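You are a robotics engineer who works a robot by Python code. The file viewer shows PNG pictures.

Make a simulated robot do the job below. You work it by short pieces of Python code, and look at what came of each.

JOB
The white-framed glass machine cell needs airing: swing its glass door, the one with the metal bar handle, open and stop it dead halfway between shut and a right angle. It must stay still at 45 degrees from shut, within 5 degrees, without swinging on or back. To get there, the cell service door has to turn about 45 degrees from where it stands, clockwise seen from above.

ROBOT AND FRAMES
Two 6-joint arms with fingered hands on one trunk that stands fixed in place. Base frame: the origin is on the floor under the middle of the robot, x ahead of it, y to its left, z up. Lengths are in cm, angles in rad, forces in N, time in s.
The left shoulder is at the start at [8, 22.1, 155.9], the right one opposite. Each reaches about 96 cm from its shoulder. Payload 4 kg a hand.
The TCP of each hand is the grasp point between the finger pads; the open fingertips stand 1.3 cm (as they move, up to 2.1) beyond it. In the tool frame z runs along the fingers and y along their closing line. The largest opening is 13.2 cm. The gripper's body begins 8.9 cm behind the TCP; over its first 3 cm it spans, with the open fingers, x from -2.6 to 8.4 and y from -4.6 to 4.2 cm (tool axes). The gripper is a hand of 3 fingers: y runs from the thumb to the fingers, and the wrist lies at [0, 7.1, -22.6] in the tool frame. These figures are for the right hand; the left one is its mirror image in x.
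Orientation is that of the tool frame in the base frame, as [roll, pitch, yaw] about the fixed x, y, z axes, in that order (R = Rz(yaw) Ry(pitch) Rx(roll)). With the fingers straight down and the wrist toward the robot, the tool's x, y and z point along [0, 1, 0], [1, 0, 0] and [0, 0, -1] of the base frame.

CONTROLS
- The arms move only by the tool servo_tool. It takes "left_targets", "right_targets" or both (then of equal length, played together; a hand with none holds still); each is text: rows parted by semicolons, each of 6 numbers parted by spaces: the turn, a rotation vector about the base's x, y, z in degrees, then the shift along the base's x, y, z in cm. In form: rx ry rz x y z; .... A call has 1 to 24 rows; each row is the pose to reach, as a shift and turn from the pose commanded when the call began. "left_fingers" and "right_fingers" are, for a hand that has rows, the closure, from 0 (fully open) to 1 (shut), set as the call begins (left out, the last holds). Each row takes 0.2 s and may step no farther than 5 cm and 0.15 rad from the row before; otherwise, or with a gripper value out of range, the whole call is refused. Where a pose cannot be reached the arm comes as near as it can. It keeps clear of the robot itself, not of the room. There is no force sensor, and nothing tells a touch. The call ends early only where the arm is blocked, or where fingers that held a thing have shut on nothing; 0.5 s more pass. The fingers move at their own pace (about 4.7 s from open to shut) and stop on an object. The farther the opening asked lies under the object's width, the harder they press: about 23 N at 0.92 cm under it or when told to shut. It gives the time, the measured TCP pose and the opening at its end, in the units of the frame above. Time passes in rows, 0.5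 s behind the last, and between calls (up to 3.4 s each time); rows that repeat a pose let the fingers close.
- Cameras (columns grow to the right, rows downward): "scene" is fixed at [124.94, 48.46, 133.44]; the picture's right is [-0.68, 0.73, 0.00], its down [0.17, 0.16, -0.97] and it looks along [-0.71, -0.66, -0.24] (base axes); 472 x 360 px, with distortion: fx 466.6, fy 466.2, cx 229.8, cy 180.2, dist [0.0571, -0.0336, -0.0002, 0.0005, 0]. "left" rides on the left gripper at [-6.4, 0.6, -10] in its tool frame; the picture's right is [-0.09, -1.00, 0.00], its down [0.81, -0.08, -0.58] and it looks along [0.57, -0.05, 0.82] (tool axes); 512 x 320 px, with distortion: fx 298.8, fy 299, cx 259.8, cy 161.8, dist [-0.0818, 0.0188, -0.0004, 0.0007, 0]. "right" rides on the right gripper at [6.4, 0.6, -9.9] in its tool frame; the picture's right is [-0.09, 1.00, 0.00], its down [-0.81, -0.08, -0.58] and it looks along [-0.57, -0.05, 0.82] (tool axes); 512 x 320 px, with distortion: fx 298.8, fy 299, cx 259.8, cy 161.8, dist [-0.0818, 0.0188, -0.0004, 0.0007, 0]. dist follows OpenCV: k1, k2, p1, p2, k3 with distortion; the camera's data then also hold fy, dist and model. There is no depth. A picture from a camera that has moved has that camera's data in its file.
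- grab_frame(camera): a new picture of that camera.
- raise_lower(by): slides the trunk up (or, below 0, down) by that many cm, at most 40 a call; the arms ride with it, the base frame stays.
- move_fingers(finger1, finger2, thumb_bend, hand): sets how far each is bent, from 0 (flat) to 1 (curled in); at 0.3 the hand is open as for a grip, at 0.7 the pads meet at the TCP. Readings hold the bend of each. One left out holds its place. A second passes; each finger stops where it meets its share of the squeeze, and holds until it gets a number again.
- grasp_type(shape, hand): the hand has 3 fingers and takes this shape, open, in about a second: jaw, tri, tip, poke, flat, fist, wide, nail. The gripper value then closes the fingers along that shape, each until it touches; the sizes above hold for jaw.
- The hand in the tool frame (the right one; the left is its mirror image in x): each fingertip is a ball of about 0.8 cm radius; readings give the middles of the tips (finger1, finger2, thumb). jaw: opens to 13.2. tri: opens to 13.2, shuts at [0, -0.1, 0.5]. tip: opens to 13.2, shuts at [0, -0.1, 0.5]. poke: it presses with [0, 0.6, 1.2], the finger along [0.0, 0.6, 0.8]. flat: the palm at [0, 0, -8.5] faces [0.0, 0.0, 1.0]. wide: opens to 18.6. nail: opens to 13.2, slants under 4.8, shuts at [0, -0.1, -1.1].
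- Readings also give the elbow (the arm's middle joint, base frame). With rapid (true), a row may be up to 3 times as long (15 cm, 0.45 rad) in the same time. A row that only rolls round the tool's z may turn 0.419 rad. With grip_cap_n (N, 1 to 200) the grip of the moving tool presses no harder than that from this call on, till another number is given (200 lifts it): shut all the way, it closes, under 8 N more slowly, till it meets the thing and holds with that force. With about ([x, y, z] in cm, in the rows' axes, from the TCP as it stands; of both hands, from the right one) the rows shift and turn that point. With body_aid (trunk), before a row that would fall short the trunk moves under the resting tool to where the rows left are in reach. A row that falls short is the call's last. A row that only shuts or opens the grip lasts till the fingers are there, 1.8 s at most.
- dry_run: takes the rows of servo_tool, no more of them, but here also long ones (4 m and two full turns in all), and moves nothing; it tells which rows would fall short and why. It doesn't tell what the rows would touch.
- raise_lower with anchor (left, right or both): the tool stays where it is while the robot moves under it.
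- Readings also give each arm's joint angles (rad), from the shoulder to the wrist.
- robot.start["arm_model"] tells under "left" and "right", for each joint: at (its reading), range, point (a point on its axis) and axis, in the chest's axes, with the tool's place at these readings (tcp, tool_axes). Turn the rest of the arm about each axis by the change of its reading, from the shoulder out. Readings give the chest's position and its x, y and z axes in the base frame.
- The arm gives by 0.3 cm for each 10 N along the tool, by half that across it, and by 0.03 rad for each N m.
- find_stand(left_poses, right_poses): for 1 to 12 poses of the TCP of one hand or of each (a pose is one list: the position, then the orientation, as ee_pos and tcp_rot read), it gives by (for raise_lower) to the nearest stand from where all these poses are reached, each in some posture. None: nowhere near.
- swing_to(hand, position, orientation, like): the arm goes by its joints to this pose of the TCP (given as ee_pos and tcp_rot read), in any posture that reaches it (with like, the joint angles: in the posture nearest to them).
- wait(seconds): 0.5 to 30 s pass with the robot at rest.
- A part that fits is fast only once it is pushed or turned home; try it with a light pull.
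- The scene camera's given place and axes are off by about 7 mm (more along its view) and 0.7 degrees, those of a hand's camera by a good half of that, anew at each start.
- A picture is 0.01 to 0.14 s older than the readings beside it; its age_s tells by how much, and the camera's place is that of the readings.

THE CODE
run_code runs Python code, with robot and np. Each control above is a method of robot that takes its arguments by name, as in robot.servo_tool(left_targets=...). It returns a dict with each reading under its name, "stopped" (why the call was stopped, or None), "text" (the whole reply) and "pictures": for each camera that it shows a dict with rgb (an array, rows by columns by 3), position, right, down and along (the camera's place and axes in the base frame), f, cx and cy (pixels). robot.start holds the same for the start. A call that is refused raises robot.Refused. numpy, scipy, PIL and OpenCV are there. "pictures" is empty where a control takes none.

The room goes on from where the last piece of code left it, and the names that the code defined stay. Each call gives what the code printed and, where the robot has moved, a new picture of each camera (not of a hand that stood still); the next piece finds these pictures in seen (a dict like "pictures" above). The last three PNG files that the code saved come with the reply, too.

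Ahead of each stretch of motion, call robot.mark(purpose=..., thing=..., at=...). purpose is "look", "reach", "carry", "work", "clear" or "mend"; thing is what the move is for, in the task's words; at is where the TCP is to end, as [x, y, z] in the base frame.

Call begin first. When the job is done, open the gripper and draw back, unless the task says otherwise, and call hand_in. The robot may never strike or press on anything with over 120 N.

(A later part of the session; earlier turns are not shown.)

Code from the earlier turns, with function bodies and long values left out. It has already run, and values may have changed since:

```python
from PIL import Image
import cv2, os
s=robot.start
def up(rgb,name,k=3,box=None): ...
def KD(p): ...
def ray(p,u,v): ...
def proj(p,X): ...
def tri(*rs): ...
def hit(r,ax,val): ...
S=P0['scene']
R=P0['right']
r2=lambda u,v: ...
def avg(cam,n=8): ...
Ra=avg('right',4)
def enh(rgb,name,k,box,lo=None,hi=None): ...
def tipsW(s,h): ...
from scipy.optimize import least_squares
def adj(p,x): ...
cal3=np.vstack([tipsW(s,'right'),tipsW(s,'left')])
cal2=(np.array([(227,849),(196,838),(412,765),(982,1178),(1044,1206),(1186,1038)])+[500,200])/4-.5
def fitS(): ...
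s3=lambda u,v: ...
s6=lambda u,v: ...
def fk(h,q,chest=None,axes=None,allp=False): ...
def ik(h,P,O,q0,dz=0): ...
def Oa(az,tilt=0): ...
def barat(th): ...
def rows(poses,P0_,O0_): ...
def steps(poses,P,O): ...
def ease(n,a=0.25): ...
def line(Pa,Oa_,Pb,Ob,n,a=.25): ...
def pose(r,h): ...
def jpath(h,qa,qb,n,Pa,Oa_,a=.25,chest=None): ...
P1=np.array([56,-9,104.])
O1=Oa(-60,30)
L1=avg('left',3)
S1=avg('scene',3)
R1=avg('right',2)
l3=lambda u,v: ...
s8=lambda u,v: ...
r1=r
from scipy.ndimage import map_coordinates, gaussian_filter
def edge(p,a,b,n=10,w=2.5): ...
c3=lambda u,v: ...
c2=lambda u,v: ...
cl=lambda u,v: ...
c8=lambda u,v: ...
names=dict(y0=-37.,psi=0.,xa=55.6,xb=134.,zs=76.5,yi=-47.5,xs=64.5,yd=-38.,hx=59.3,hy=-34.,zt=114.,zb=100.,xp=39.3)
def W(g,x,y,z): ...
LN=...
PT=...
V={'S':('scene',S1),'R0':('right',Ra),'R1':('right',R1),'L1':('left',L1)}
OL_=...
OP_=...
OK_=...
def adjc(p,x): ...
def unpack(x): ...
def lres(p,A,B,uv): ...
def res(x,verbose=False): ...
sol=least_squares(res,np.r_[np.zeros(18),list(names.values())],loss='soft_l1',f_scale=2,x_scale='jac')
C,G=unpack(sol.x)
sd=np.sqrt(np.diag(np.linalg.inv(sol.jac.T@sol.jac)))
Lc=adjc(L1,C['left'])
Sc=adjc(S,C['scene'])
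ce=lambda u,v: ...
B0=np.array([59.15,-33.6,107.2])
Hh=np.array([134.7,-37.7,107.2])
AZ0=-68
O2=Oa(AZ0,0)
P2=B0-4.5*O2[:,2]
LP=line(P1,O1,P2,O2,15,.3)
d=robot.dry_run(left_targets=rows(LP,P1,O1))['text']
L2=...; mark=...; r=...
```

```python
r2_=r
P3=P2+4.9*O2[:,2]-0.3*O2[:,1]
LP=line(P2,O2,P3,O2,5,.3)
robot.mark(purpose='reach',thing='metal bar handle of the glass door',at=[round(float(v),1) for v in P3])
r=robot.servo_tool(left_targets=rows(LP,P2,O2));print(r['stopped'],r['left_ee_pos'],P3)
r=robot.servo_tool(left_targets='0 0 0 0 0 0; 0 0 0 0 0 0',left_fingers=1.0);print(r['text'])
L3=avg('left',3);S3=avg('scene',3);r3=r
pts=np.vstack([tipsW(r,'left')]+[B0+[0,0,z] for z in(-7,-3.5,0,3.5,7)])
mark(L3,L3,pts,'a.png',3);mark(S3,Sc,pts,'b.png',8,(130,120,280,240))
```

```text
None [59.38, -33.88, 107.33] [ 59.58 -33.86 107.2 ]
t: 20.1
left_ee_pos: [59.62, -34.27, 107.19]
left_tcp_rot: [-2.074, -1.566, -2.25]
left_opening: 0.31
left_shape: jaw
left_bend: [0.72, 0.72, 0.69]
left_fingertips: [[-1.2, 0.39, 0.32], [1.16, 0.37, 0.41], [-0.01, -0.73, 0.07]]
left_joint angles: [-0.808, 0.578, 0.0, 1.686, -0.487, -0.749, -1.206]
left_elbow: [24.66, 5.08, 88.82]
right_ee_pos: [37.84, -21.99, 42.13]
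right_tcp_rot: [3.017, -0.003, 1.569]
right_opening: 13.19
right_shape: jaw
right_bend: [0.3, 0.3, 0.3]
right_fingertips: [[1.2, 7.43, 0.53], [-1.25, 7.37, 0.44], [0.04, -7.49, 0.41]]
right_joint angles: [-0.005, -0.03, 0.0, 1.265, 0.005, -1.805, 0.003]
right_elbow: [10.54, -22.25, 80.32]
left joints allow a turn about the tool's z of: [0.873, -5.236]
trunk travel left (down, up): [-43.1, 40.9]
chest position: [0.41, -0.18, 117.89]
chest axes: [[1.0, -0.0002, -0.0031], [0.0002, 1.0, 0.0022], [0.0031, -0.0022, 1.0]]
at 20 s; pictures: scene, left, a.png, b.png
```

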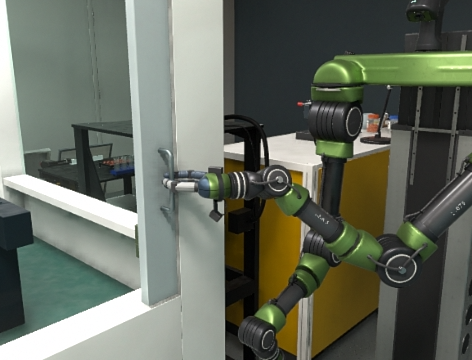

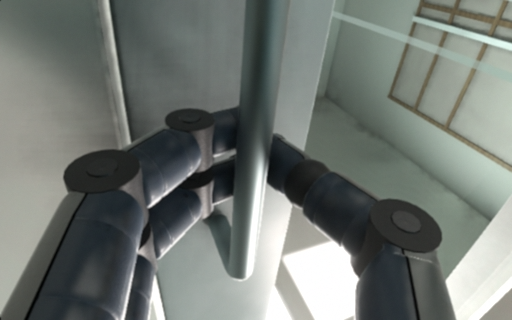

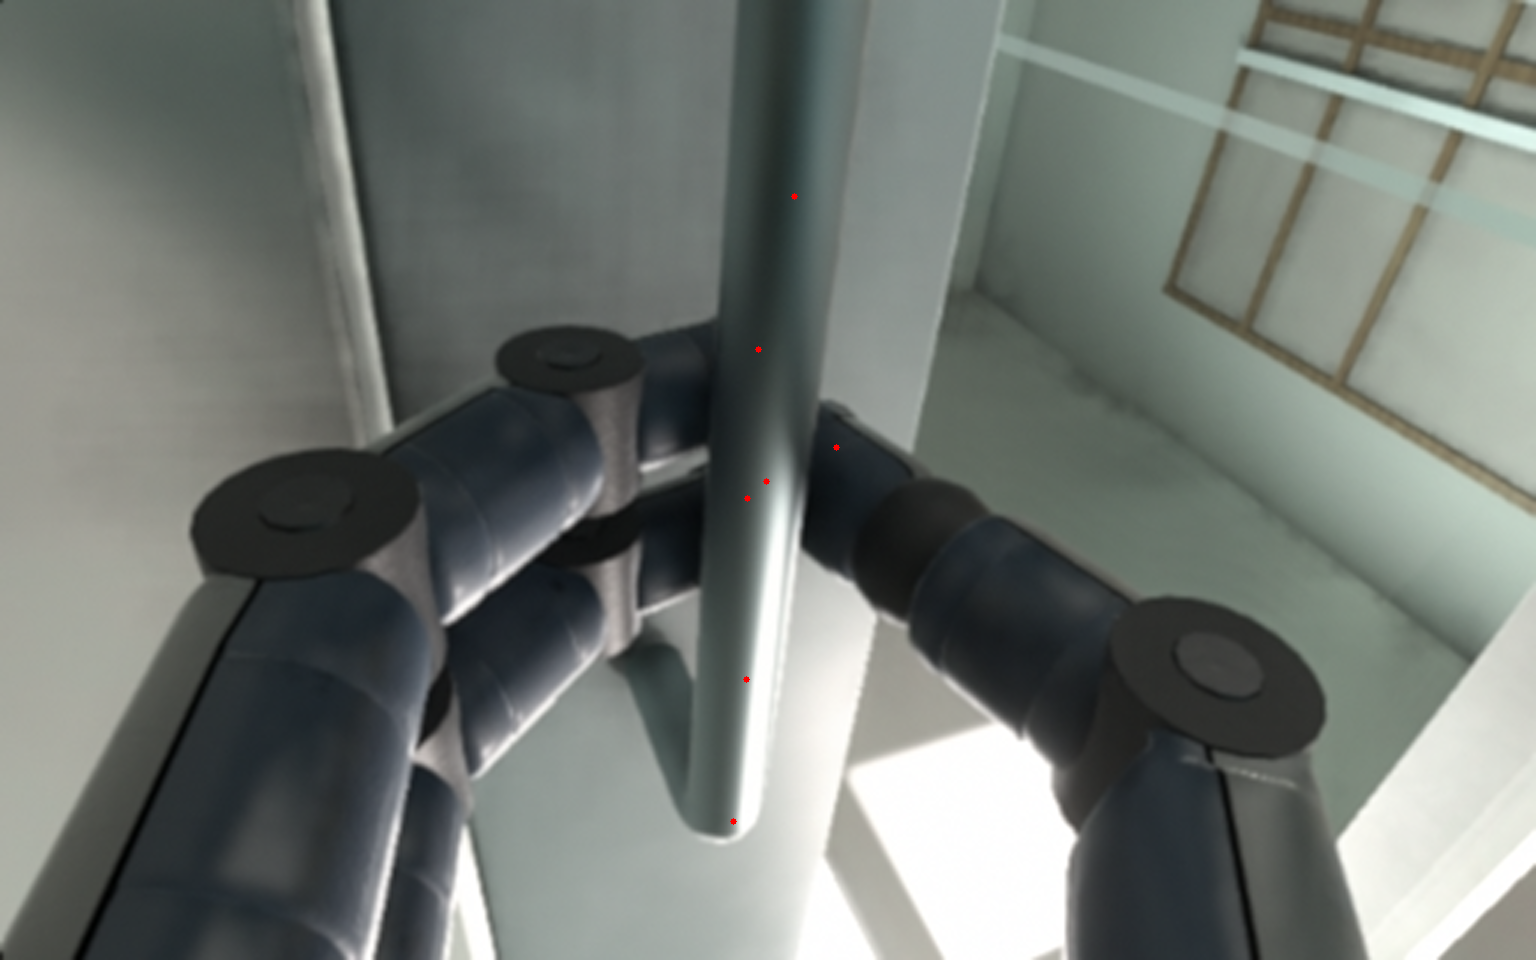

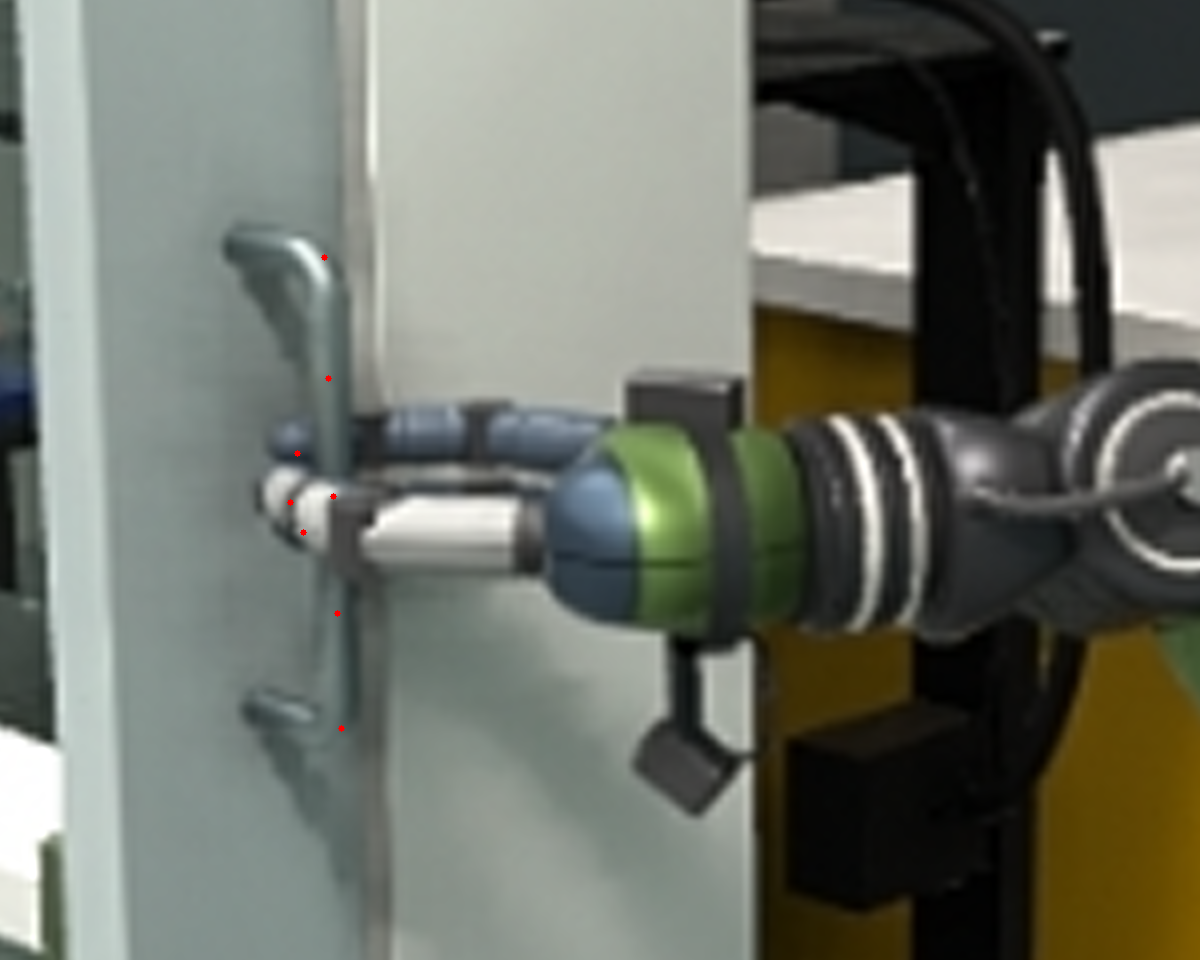

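```python
AZ1=-82
def arcpose(th):
    O=Oa(AZ0+(AZ1-AZ0)*th/45,0);w=min(1,th/10)
    off=(1-w)*np.array([0,-.3,.4])+w*np.array([0,-.15,1.0])
    return barat(th)+O@off,O
full=[arcpose(t) for t in np.linspace(2,47,24)]
print(robot.dry_run(left_targets=rows(full,P3,O2))['text'])
q=r['left_joint angles']
for t in(10,20,30,40,45,48):
    q,e=ik('left',*arcpose(t),q,-38);print(t,q,round(e,2))
LP=[arcpose(10*u) for u in ease(14,.45)];print(steps(LP,P3,O2).max(0))
robot.mark(purpose='work',thing='glass door of the machine cell',at=[round(float(v),1) for v in arcpose(45)[0]])
r=robot.servo_tool(left_targets=rows(LP,P3,O2));print(r['text'],LP[-1][0])
P4,O4=LP[-1];r4=r
L4=avg('left',3);S4=avg('scene',3)
pts=np.vstack([tipsW(r,'left')]+[barat(10)+[0,0,z] for z in(-7,-3.5,0,3.5,7)])
mark(S4,Sc,pts,'b.png',4,(100,90,380,360))
```

```text
every row is in reach
left fingertips at the last pose, as now bent (base frame): [[85.9, 18.9, 106.1], [86.0, 18.8, 108.5], [87.0, 19.3, 107.3]]
10 [-0.56  0.45  0.    1.91 -0.02 -0.79 -1.56] 0.0
20 [-0.25  0.44  0.    1.93  0.47 -0.85 -1.89] 0.0
30 [ 0.02  0.56  0.    1.71  0.89 -0.93 -2.21] 0.0
40 [ 0.19  0.82  0.    1.23  1.22 -0.98 -2.56] 0.0
45 [ 0.25  1.04  0.    0.79  1.4  -1.   -2.84] 0.0
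48 [ 0.27  1.2   0.    0.48  1.49 -1.   -3.  ] 1.29
[1.63 0.01]
t: 23.5
left_ee_pos: [61.35, -21.61, 107.32]
left_tcp_rot: [-2.796, -1.566, -1.578]
left_opening: 0.09
left_shape: jaw
left_bend: [0.73, 0.73, 0.76]
left_fingertips: [[-1.17, 0.08, 0.33], [1.19, 0.14, 0.29], [0.05, -0.64, 0.13]]
left_joint angles: [-0.564, 0.443, 0.0, 1.925, -0.038, -0.796, -1.548]
left_elbow: [24.42, 11.75, 85.53]
right_ee_pos: [37.8, -21.96, 42.15]
right_tcp_rot: [3.017, -0.003, 1.571]
right_opening: 13.19
right_shape: jaw
right_bend: [0.3, 0.3, 0.3]
right_fingertips: [[1.2, 7.43, 0.53], [-1.25, 7.37, 0.44], [0.04, -7.49, 0.41]]
right_joint angles: [-0.003, -0.03, 0.0, 1.265, 0.003, -1.805, 0.002]
right_elbow: [10.54, -22.25, 80.32]
left joints allow a turn about the tool's z of: [0.524, -5.236]
trunk travel left (down, up): [-43.1, 40.9]
chest position: [0.17, -0.16, 117.98]
chest axes: [[1.0, 0.0, -0.0026], [0.0, 1.0, 0.001], [0.0026, -0.001, 1.0]] [ 61.48 -21.44 107.2 ]
at 24 s; pictures: scene, left, b.png
```

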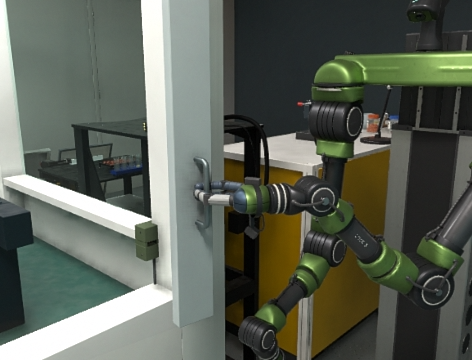

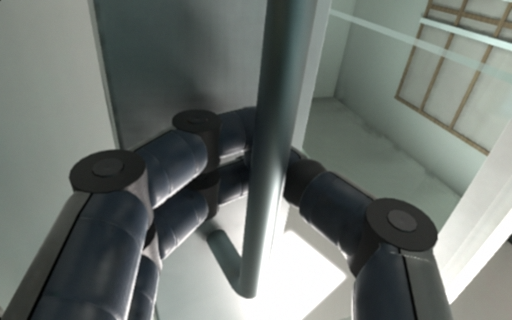

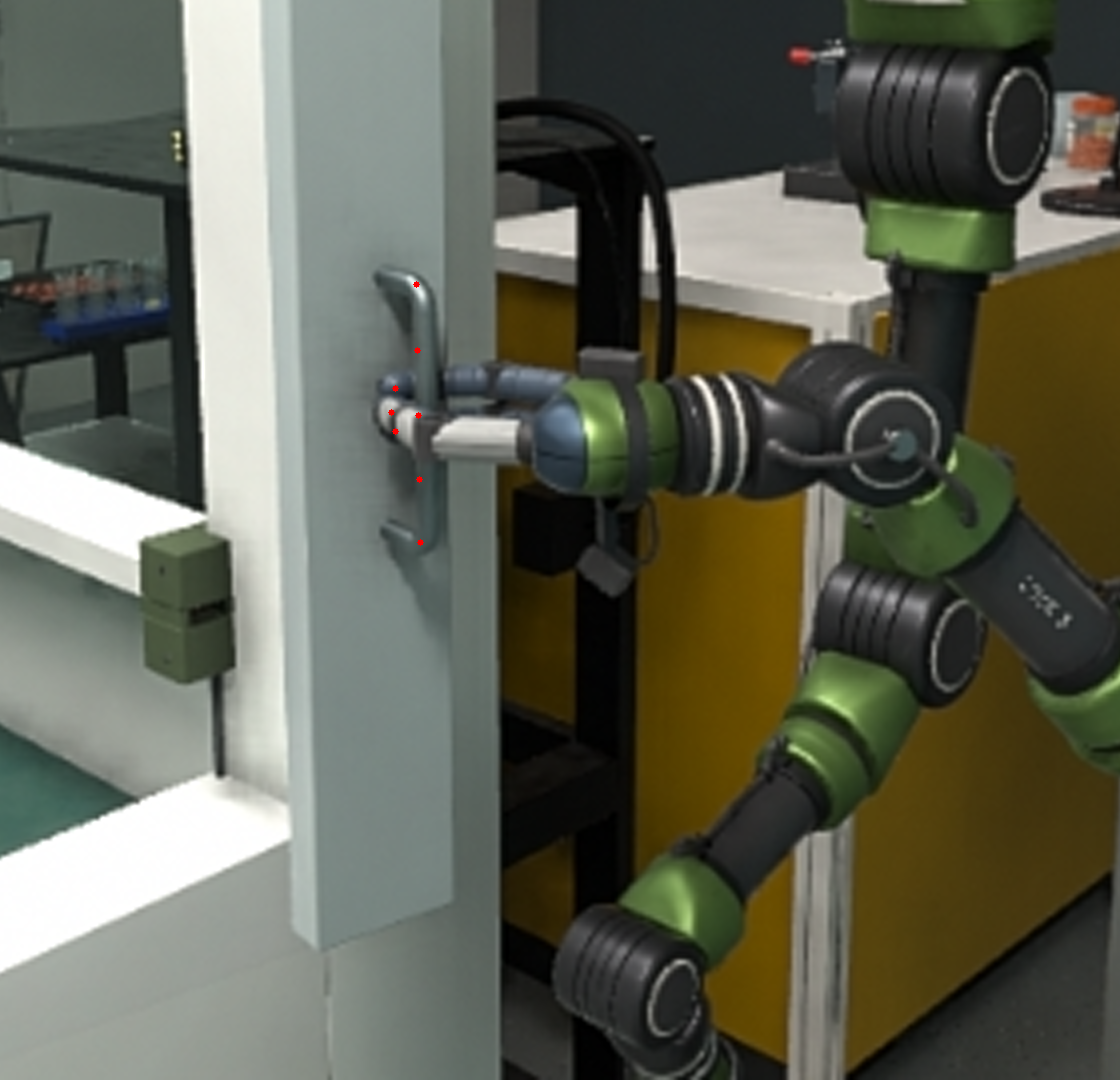

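```python
def toolray(p,rr,uv):
    P,O=pose(rr,'left');o,d=ray(p,*uv);return O.T@(o-P),O.T@d
for nm,p,rr in(('L1',L1,r1),('L2',L2,r2_),('L3',L3,r3),('L4',L4,r4)):
    P,O=pose(rr,'left');print(nm,O.T@(p['position']-P),O.T@p['along'])
for nm,p,rr,dc,mc,tc in(('0.3',L2,r2_,(85,348),(-10,545),(1415,735)),('0.59',L2,r2_,(382,345),(117,518),(1343,700)),('0.72',L2,r2_,(570,353),(307,502),(1218,663)),('0.73',L2,r2_,(588,357),(320,500),(1205,660))):
    print(nm,hit(toolray(p,rr,c3(*dc)),0,-2.2),hit(toolray(p,rr,c3(*mc)),0,-2.3),hit(toolray(p,rr,c3(*tc)),0,-1.2))
print('tips',hit(toolray(L2,r2_,c3(555,357)),0,-1.2),hit(toolray(L2,r2_,c3(950,465)),0,0))
print('radii',hit(toolray(L2,r2_,c3(497,360)),0,-2.1),hit(toolray(L2,r2_,c3(645,358)),0,-2.1),hit(toolray(L2,r2_,c3(192,525)),0,-2.2),hit(toolray(L2,r2_,c3(420,500)),0,-2.2))
for nm,p,rr,uv,su in(('L3',L3,r3,c3(755,490),(130+334.5/8-.5,120+450/8)),('L4',L4,r4,(267,185),(100+428.5/4-.5,90+400/4))):
    P,O=pose(rr,'left');o1,d1=toolray(L2,r2_,uv);o1=P+O@o1;d1=O@d1;o2,d2=ray(Sc,*su)
    t=np.linalg.solve(np.stack([d1[:2],-d2[:2]],1),(o2-o1)[:2]);X=o1+t[0]*d1;X[2]=P[2]
    print(nm,X,O.T@(X-P),np.linalg.norm((X-Hh)[:2]))
up(L4['rgb'],'a.png',3)
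mark(S4,Sc,tipsW(r4,'left'),'b.png',10,(165,145,275,240))
```

```text
L1 [-6.42  0.66 -9.98] [ 0.57 -0.05  0.82]
L2 [-6.62  0.41 -9.96] [ 0.57 -0.06  0.82]
L3 [-6.22  0.58 -9.81] [ 0.57 -0.05  0.82]
L4 [-6.44  0.51 -9.84] [ 0.57 -0.05  0.82]
0.3 [-2.2   6.98 -2.15] [-2.3   5.66 -5.26] [-1.2  -5.56 -5.19]
0.59 [-2.2   4.13 -1.63] [-2.3   4.96 -4.85] [-1.2  -5.08 -4.82]
0.72 [-2.2   2.2  -1.49] [-2.3   3.67 -4.48] [-1.2  -4.05 -4.44]
0.73 [-2.2   2.   -1.55] [-2.3   3.58 -4.44] [-1.2  -3.94 -4.41]
tips [-1.2   2.77  0.28] [ 0.   -2.59  0.34]
radii [-2.1   2.95 -1.59] [-2.1   1.43 -1.28] [-2.2   4.47 -4.74] [-2.2   2.88 -4.21]
L3 [ 59.17 -33.43 107.19] [-0.    0.1  -0.95] 75.65344412276723
L4 [ 61.15 -19.6  107.32] [-0.01 -0.47 -1.96] 75.74668970983097
at 24 s; pictures: a.png, b.png
```

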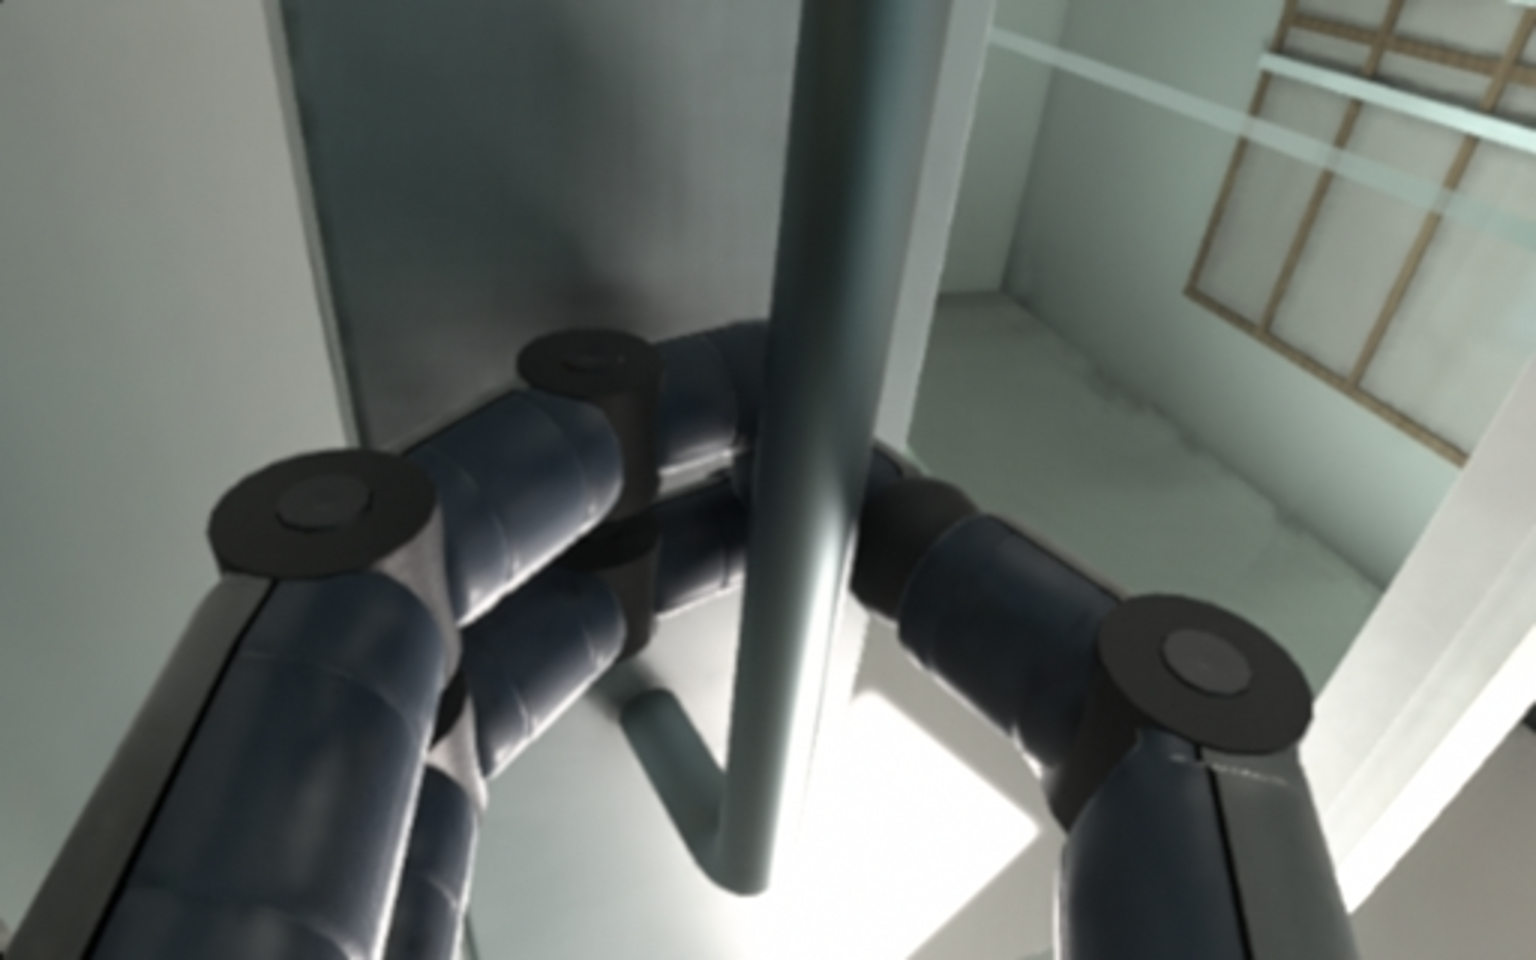

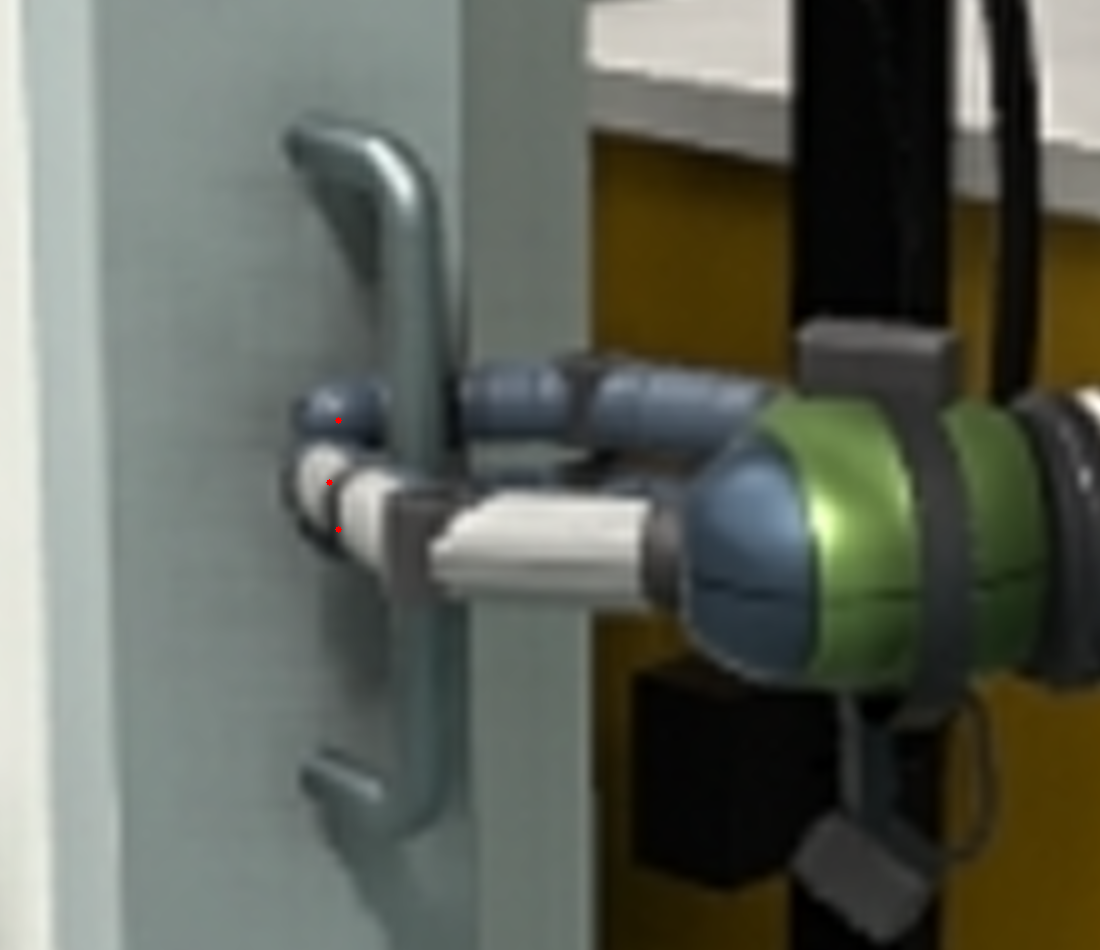

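```python
def arcpose2(th):
    O=Oa(AZ0+(AZ1-AZ0)*th/45,0);w=np.clip((th-10)/12,0,1)
    off=(1-w)*np.array([0,-.15,1.0])+w*np.array([0,-.35,1.6])
    return barat(th)+O@off,O
t=(np.arange(24)+.5)/24
v=np.minimum(np.minimum(1,t/.2),np.clip((1-t)/.55,0,1)**1.25);u=np.cumsum(v)/v.sum()
LP=[arcpose2(10+34.8*k) for k in u];print(steps(LP,P4,O4)[:,0])
d=robot.dry_run(left_targets=rows(LP,P4,O4))['text'];print(d)
if 'every row' in d:
    robot.mark(purpose='work',thing='glass door of the machine cell',at=[round(float(v),1) for v in LP[-1][0]])
    r=robot.servo_tool(left_targets=rows(LP,P4,O4));print(r['text'],LP[-1][0])
    P5,O5=LP[-1];r5=r
    L5=avg('left',3);S5=avg('scene',3)
    pts=np.vstack([tipsW(r,'left')]+[barat(45)+[0,0,z] for z in(-7,-3.5,0,3.5,7)])
    mark(S5,Sc,pts,'b.png',3);up(L5['rgb'],'a.png',3)
```

```text
[0.33 0.98 1.63 2.28 2.94 3.14 3.14 3.18 3.2  3.2  3.2  2.99 2.69 2.4
 2.12 1.85 1.58 1.32 1.07 0.83 0.61 0.4  0.21 0.05]
every row is in reach
left fingertips at the last pose, as now bent (base frame): [[84.3, 16.5, 106.1], [84.3, 16.5, 108.5], [85.1, 16.7, 107.3]]
t: 28.6
left_ee_pos: [84.48, 16.86, 107.4]
left_tcp_rot: [-1.697, -1.567, -2.871]
left_opening: 0.02
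left_shape: jaw
left_bend: [0.74, 0.74, 0.79]
left_fingertips: [[-1.2, -0.01, 0.31], [1.23, 0.0, 0.26], [0.05, -0.32, -0.15]]
left_joint angles: [0.239, 1.019, 0.0, 0.838, 1.382, -0.993, -2.805]
left_elbow: [41.05, 30.15, 101.51]
right_ee_pos: [37.72, -21.87, 42.09]
right_tcp_rot: [3.017, -0.003, 1.571]
right_opening: 13.19
right_shape: jaw
right_bend: [0.3, 0.3, 0.3]
right_fingertips: [[1.2, 7.43, 0.53], [-1.25, 7.37, 0.44], [0.04, -7.49, 0.41]]
right_joint angles: [-0.003, -0.031, 0.0, 1.267, 0.003, -1.805, 0.002]
right_elbow: [10.74, -22.08, 80.26]
left joints allow a turn about the tool's z of: [0.0, -1.047]
trunk travel left (down, up): [-43.1, 40.9]
chest position: [0.32, 0.01, 117.83]
chest axes: [[1.0, 0.0, -0.003], [0.0, 1.0, -0.0001], [0.003, 0.0001, 1.0]] [ 84.55  16.91 107.2 ]
at 29 s; pictures: scene, left, b.png, a.png
```

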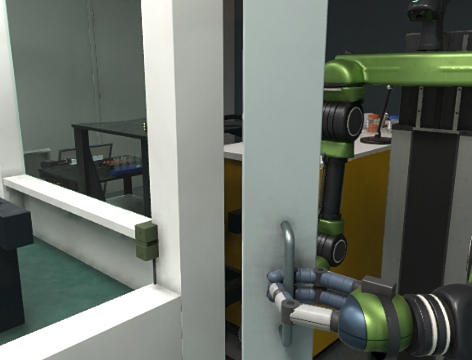

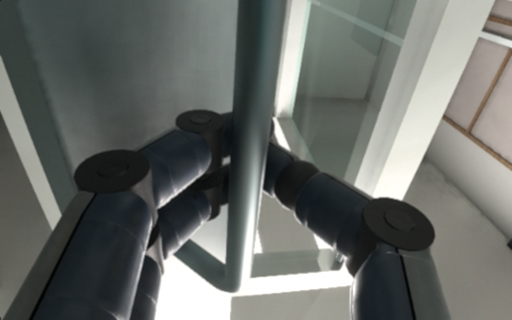

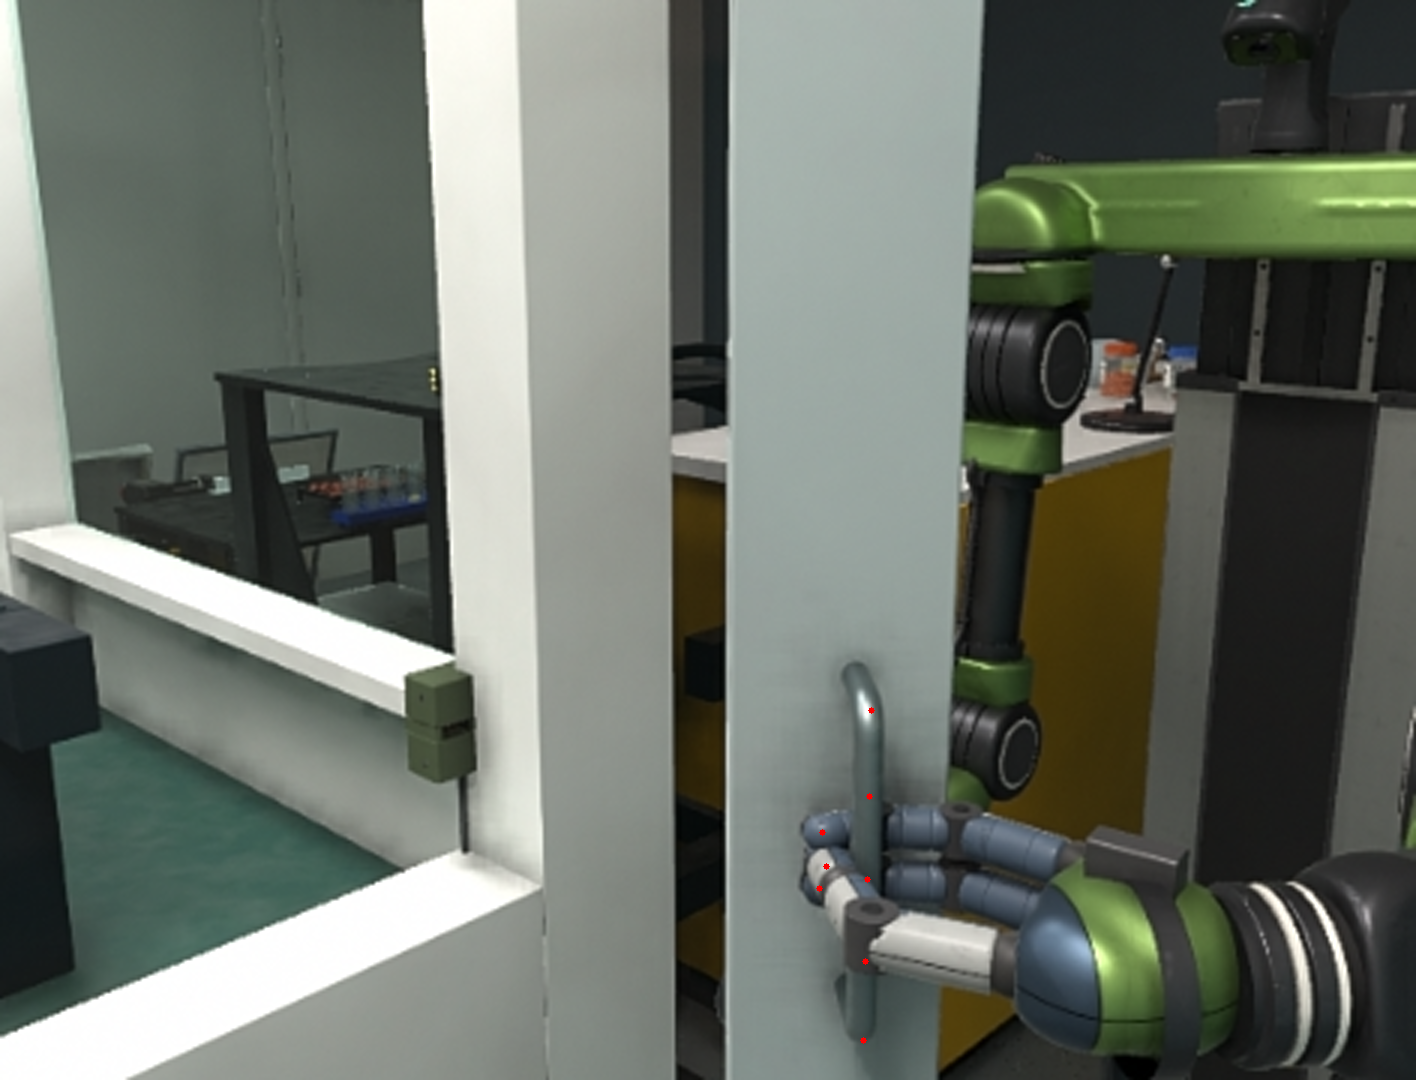

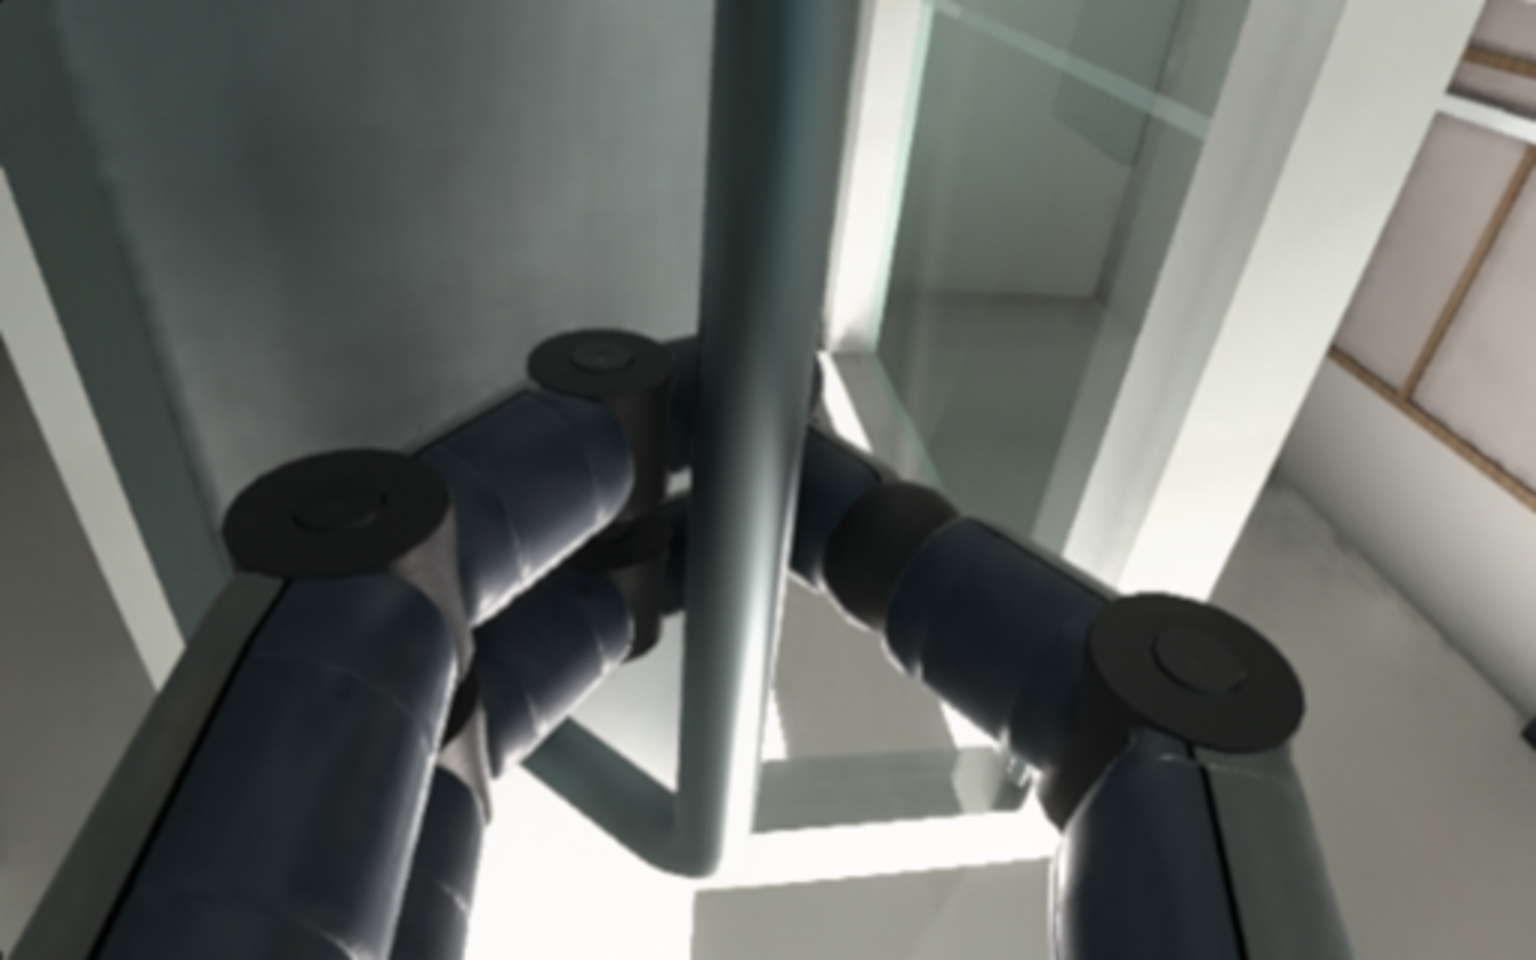

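```python
def barpos(rr,uv,su):
    P,O=pose(rr,'left');o1,d1=toolray(L2,r2_,uv);o1=P+O@o1;d1=O@d1;o2,d2=ray(Sc,*su)
    t=np.linalg.solve(np.stack([d1[:2],-d2[:2]],1),(o2-o1)[:2]);X=o1+t[0]*d1;X[2]=P[2]
    return X,O.T@(X-P)
def ang(X,H=Hh):
    a,b=(B0-H)[:2],(X-H)[:2];return np.degrees(np.arctan2(a[1],a[0])-np.arctan2(b[1],b[0])),np.linalg.norm(a),np.linalg.norm(b)
X5,T5=barpos(r5,c3(745,500),c3(869,790));print(X5,T5,ang(X5))
for dx in(-3,3): print(dx,ang(X5,Hh+[dx,0,0]))
# 2D clearance model, tool (y,z)
bs=[.3,.59,.70,.735]
FG=np.array([[[7.4,.5],[7.0,-2.15],[5.66,-5.26],[3,-10]],[[2.65,.46],[4.13,-1.6],[4.96,-4.85],[3,-10]],[[.8,.45],[2.5,-1.5],[3.9,-4.5],[3,-10]],[[0,.3],[1.9,-1.55],[3.5,-4.4],[3,-10]]])
def chain(b): return np.array([[np.interp(b,bs,FG[:,i,j]) for j in(0,1)] for i in range(4)])
def dense(c): return np.vstack([np.linspace(c[i],c[i+1],12) for i in range(3)])
phi=np.radians(53);nn=np.array([np.sin(phi),np.cos(phi)]);tt=np.array([np.cos(phi),-np.sin(phi)])
def clear(bf,bt,sh):
    b=T5[1:]-sh;f=dense(chain(bf))-b;th=dense(chain(bt))*[-1,1]-b
    dd=np.hypot(np.maximum(3.75-f@nn,0),np.maximum(f@tt-3.9,0)).min()-.85
    return np.array([np.linalg.norm(f,axis=1).min()-1.4,np.linalg.norm(th,axis=1).min()-1.4,dd])
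print('now',clear(.735,.735,np.zeros(2)))
for bf in(.68,.66,.64):
    print(bf,np.min([clear(bf,.5,tt*k) for k in np.arange(0,8,.25)],0))
```

```text
[ 84.01  18.49 107.4 ] [ 0.    0.23 -1.68] (np.float64(44.83966074782116), np.float64(75.66116903669938), np.float64(75.67279276126277))
-3 (np.float64(46.44354682257028), np.float64(72.6657587863775), np.float64(73.69697205857818))
3 (np.float64(43.315571440576335), np.float64(78.6569291289712), np.float64(77.71421644702592))
now [-0.14  0.18  1.49]
0.68 [0.61 0.78 0.75]
0.66 [0.88 0.78 0.53]
0.64 [1.15 0.78 0.3 ]
at 29 s; pictures: none, as the robot has not moved
```

```python
tW=np.array([-1,1,0])/2**.5
PE=P5+tW*7+np.array([-14,6,0])
robot.mark(purpose='clear',thing='metal bar handle of the glass door',at=[round(float(v),1) for v in PE])
r=robot.move_fingers(finger1=0.675,finger2=0.675,thumb_bend=0.48,hand='left');print(r['text']);r6=r
L6=avg('left',3);S6=avg('scene',3)
pts=np.vstack([tipsW(r,'left')]+[barat(45)+[0,0,z] for z in(-7,-3.5,0,3.5,7)])
mark(S6,Sc,pts,'b.png',6,(230,200,430,360));up(L6['rgb'],'a.png',3)
```

```text
t: 30.5
left_ee_pos: [84.41, 17.06, 107.26]
left_tcp_rot: [-1.697, -1.567, -2.871]
left_opening: 4.43
left_shape: fingers
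left_bend: [0.67, 0.67, 0.48]
left_fingertips: [[-1.2, 1.34, 0.55], [1.22, 1.18, 0.56], [0.01, -4.5, 0.4]]
left_joint angles: [0.239, 1.018, 0.0, 0.841, 1.381, -0.995, -2.803]
left_elbow: [40.94, 30.39, 101.44]
right_ee_pos: [37.72, -21.88, 42.09]
right_tcp_rot: [3.017, -0.001, 1.569]
right_opening: 13.19
right_shape: jaw
right_bend: [0.3, 0.3, 0.3]
right_fingertips: [[1.2, 7.43, 0.53], [-1.25, 7.37, 0.44], [0.04, -7.49, 0.41]]
right_joint angles: [-0.002, -0.031, 0.0, 1.267, 0.003, -1.805, 0.002]
right_elbow: [10.74, -22.08, 80.26]
trunk travel left (down, up): [-43.1, 40.9]
chest position: [0.31, 0.05, 117.83]
chest axes: [[1.0, 0.0, -0.0029], [0.0, 1.0, -0.0004], [0.0029, 0.0004, 1.0]]
at 31 s; pictures: scene, left, b.png, a.png
```

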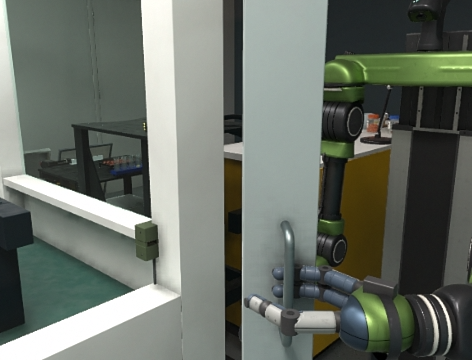

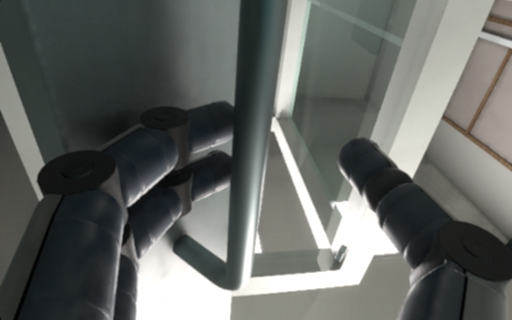

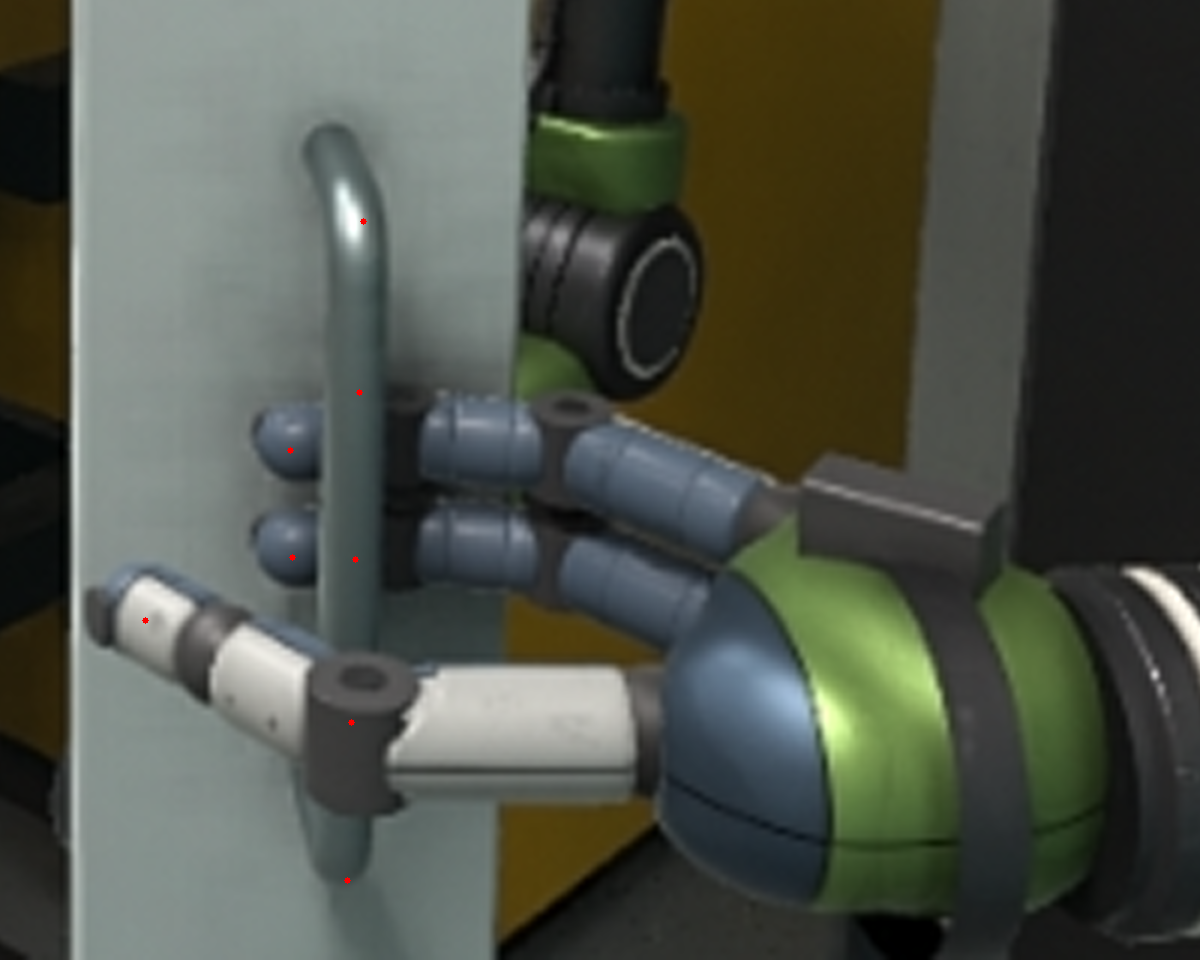

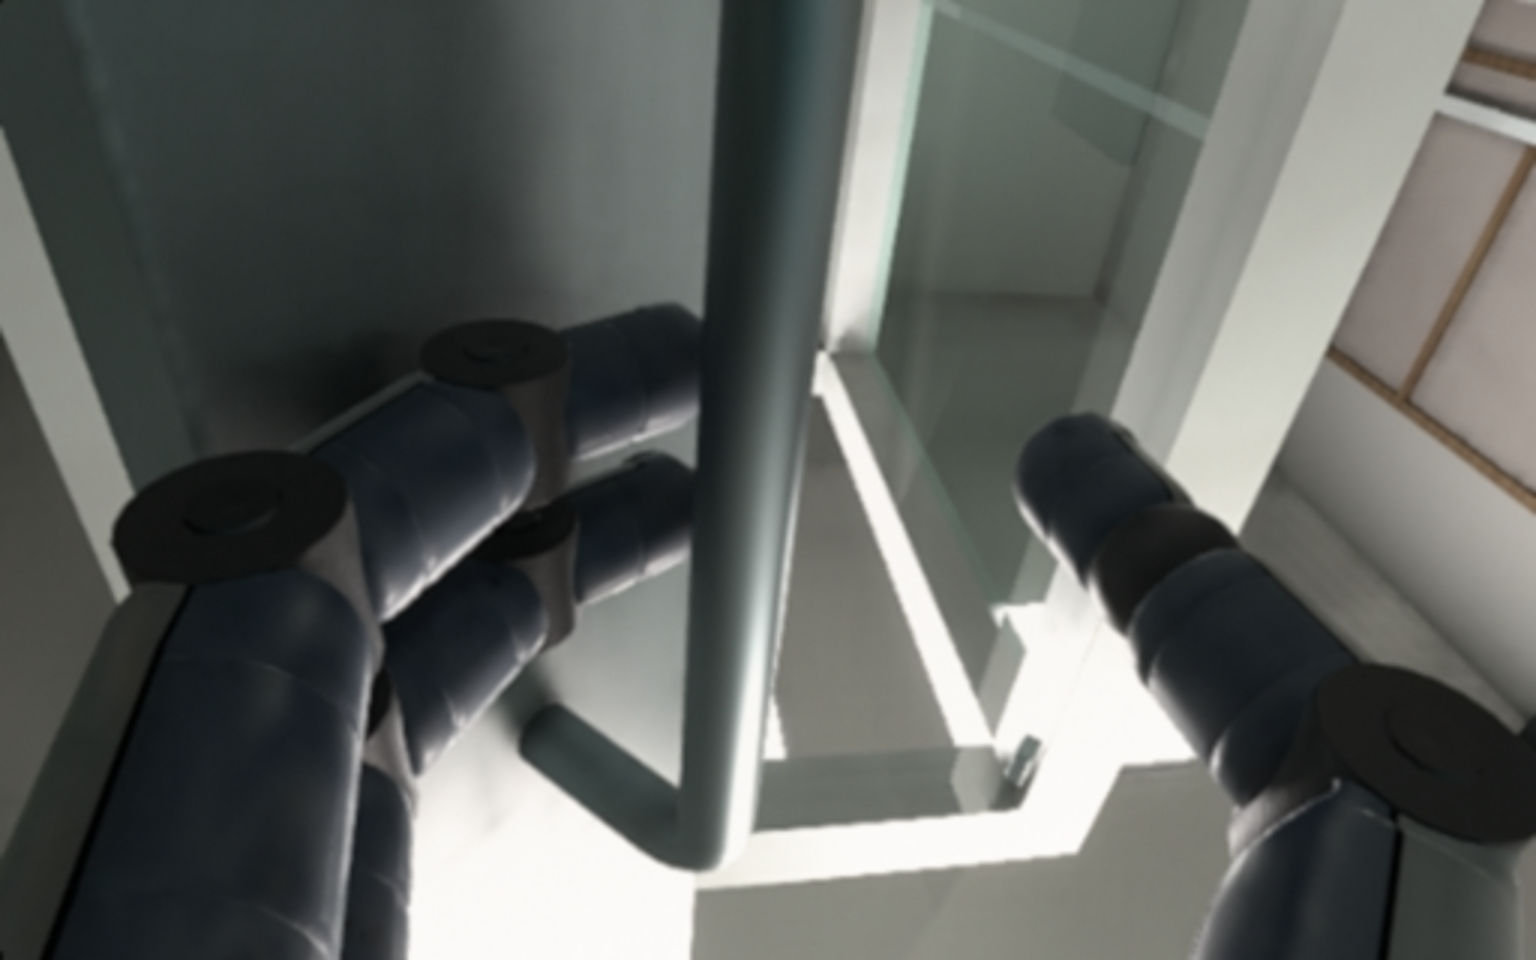

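```python
d1=np.array([np.cos(np.radians(132)),np.sin(np.radians(132)),0])
P7=P5+d1*12
LP=line(P5,O5,P7,O5,9,.4)
P8=P7+np.array([-12,5,0]);O8=Oa(-65,5)
LP2=line(P7,O5,P8,O8,10,.3)
d=robot.dry_run(left_targets=rows(LP+LP2,P5,O5))['text'];print(d)
if 'every row' in d:
    robot.mark(purpose='clear',thing='metal bar handle of the glass door',at=[round(float(v),1) for v in P8])
    r=robot.servo_tool(left_targets=rows(LP,P5,O5));print(r['stopped'],r['left_ee_pos'],P7)
    if not r['stopped']:
        r=robot.servo_tool(left_targets=rows(LP2,P7,O5),left_fingers=0);print(r['text'])
    S7=avg('scene',3)
    mark(S7,Sc,np.array([barat(45)+[0,0,z] for z in(-7,-3.5,0,3.5,7)]),'b.png',3)
    for nm,p in(('held',S5),('let go',S6),('clear',S7)):
        print(nm,edge(p,(243,20),(242,140),4)[:,0],edge(p,(327,10),(325.5,50),3)[:,0])
```

```text
every row is in reach
left fingertips at the last pose, as now bent (base frame): [[63.4, 29.8, 106.1], [63.5, 29.6, 108.5], [68.6, 32.3, 107.3]]
None [76.33, 25.64, 107.3] [ 76.52  25.83 107.2 ]
t: 36.1
left_ee_pos: [64.49, 30.75, 107.36]
left_tcp_rot: [-3.118, -1.486, -1.156]
left_opening: 13.13
left_shape: jaw
left_bend: [0.3, 0.3, 0.29]
left_fingertips: [[-1.23, 7.33, 0.4], [1.12, 7.43, 0.46], [-0.04, -7.51, 0.48]]
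left_joint angles: [0.572, 0.511, 0.0, 1.878, 1.096, -1.244, -2.283]
left_elbow: [26.4, 33.72, 87.04]
right_ee_pos: [37.72, -21.85, 42.1]
right_tcp_rot: [3.017, -0.001, 1.571]
right_opening: 13.19
right_shape: jaw
right_bend: [0.3, 0.3, 0.3]
right_fingertips: [[1.2, 7.43, 0.53], [-1.25, 7.37, 0.44], [0.04, -7.49, 0.41]]
right_joint angles: [-0.003, -0.03, 0.0, 1.264, 0.003, -1.805, 0.002]
right_elbow: [10.74, -22.02, 80.19]
left joints allow a turn about the tool's z of: [0.524, -1.222]
trunk travel left (down, up): [-43.1, 40.9]
chest position: [0.32, 0.11, 117.93]
chest axes: [[1.0, 0.0, -0.0022], [0.0, 1.0, -0.0007], [0.0022, 0.0007, 1.0]]
held [242.5  242.27 242.33 241.8 ] [327.   326.15 325.  ]
let go [242.5  242.27 242.33 241.8 ] [327.   326.15 325.  ]
clear [242.5  242.27 242.33 241.8 ] [327.   326.15 325.  ]
at 36 s; pictures: scene, left, b.png
```

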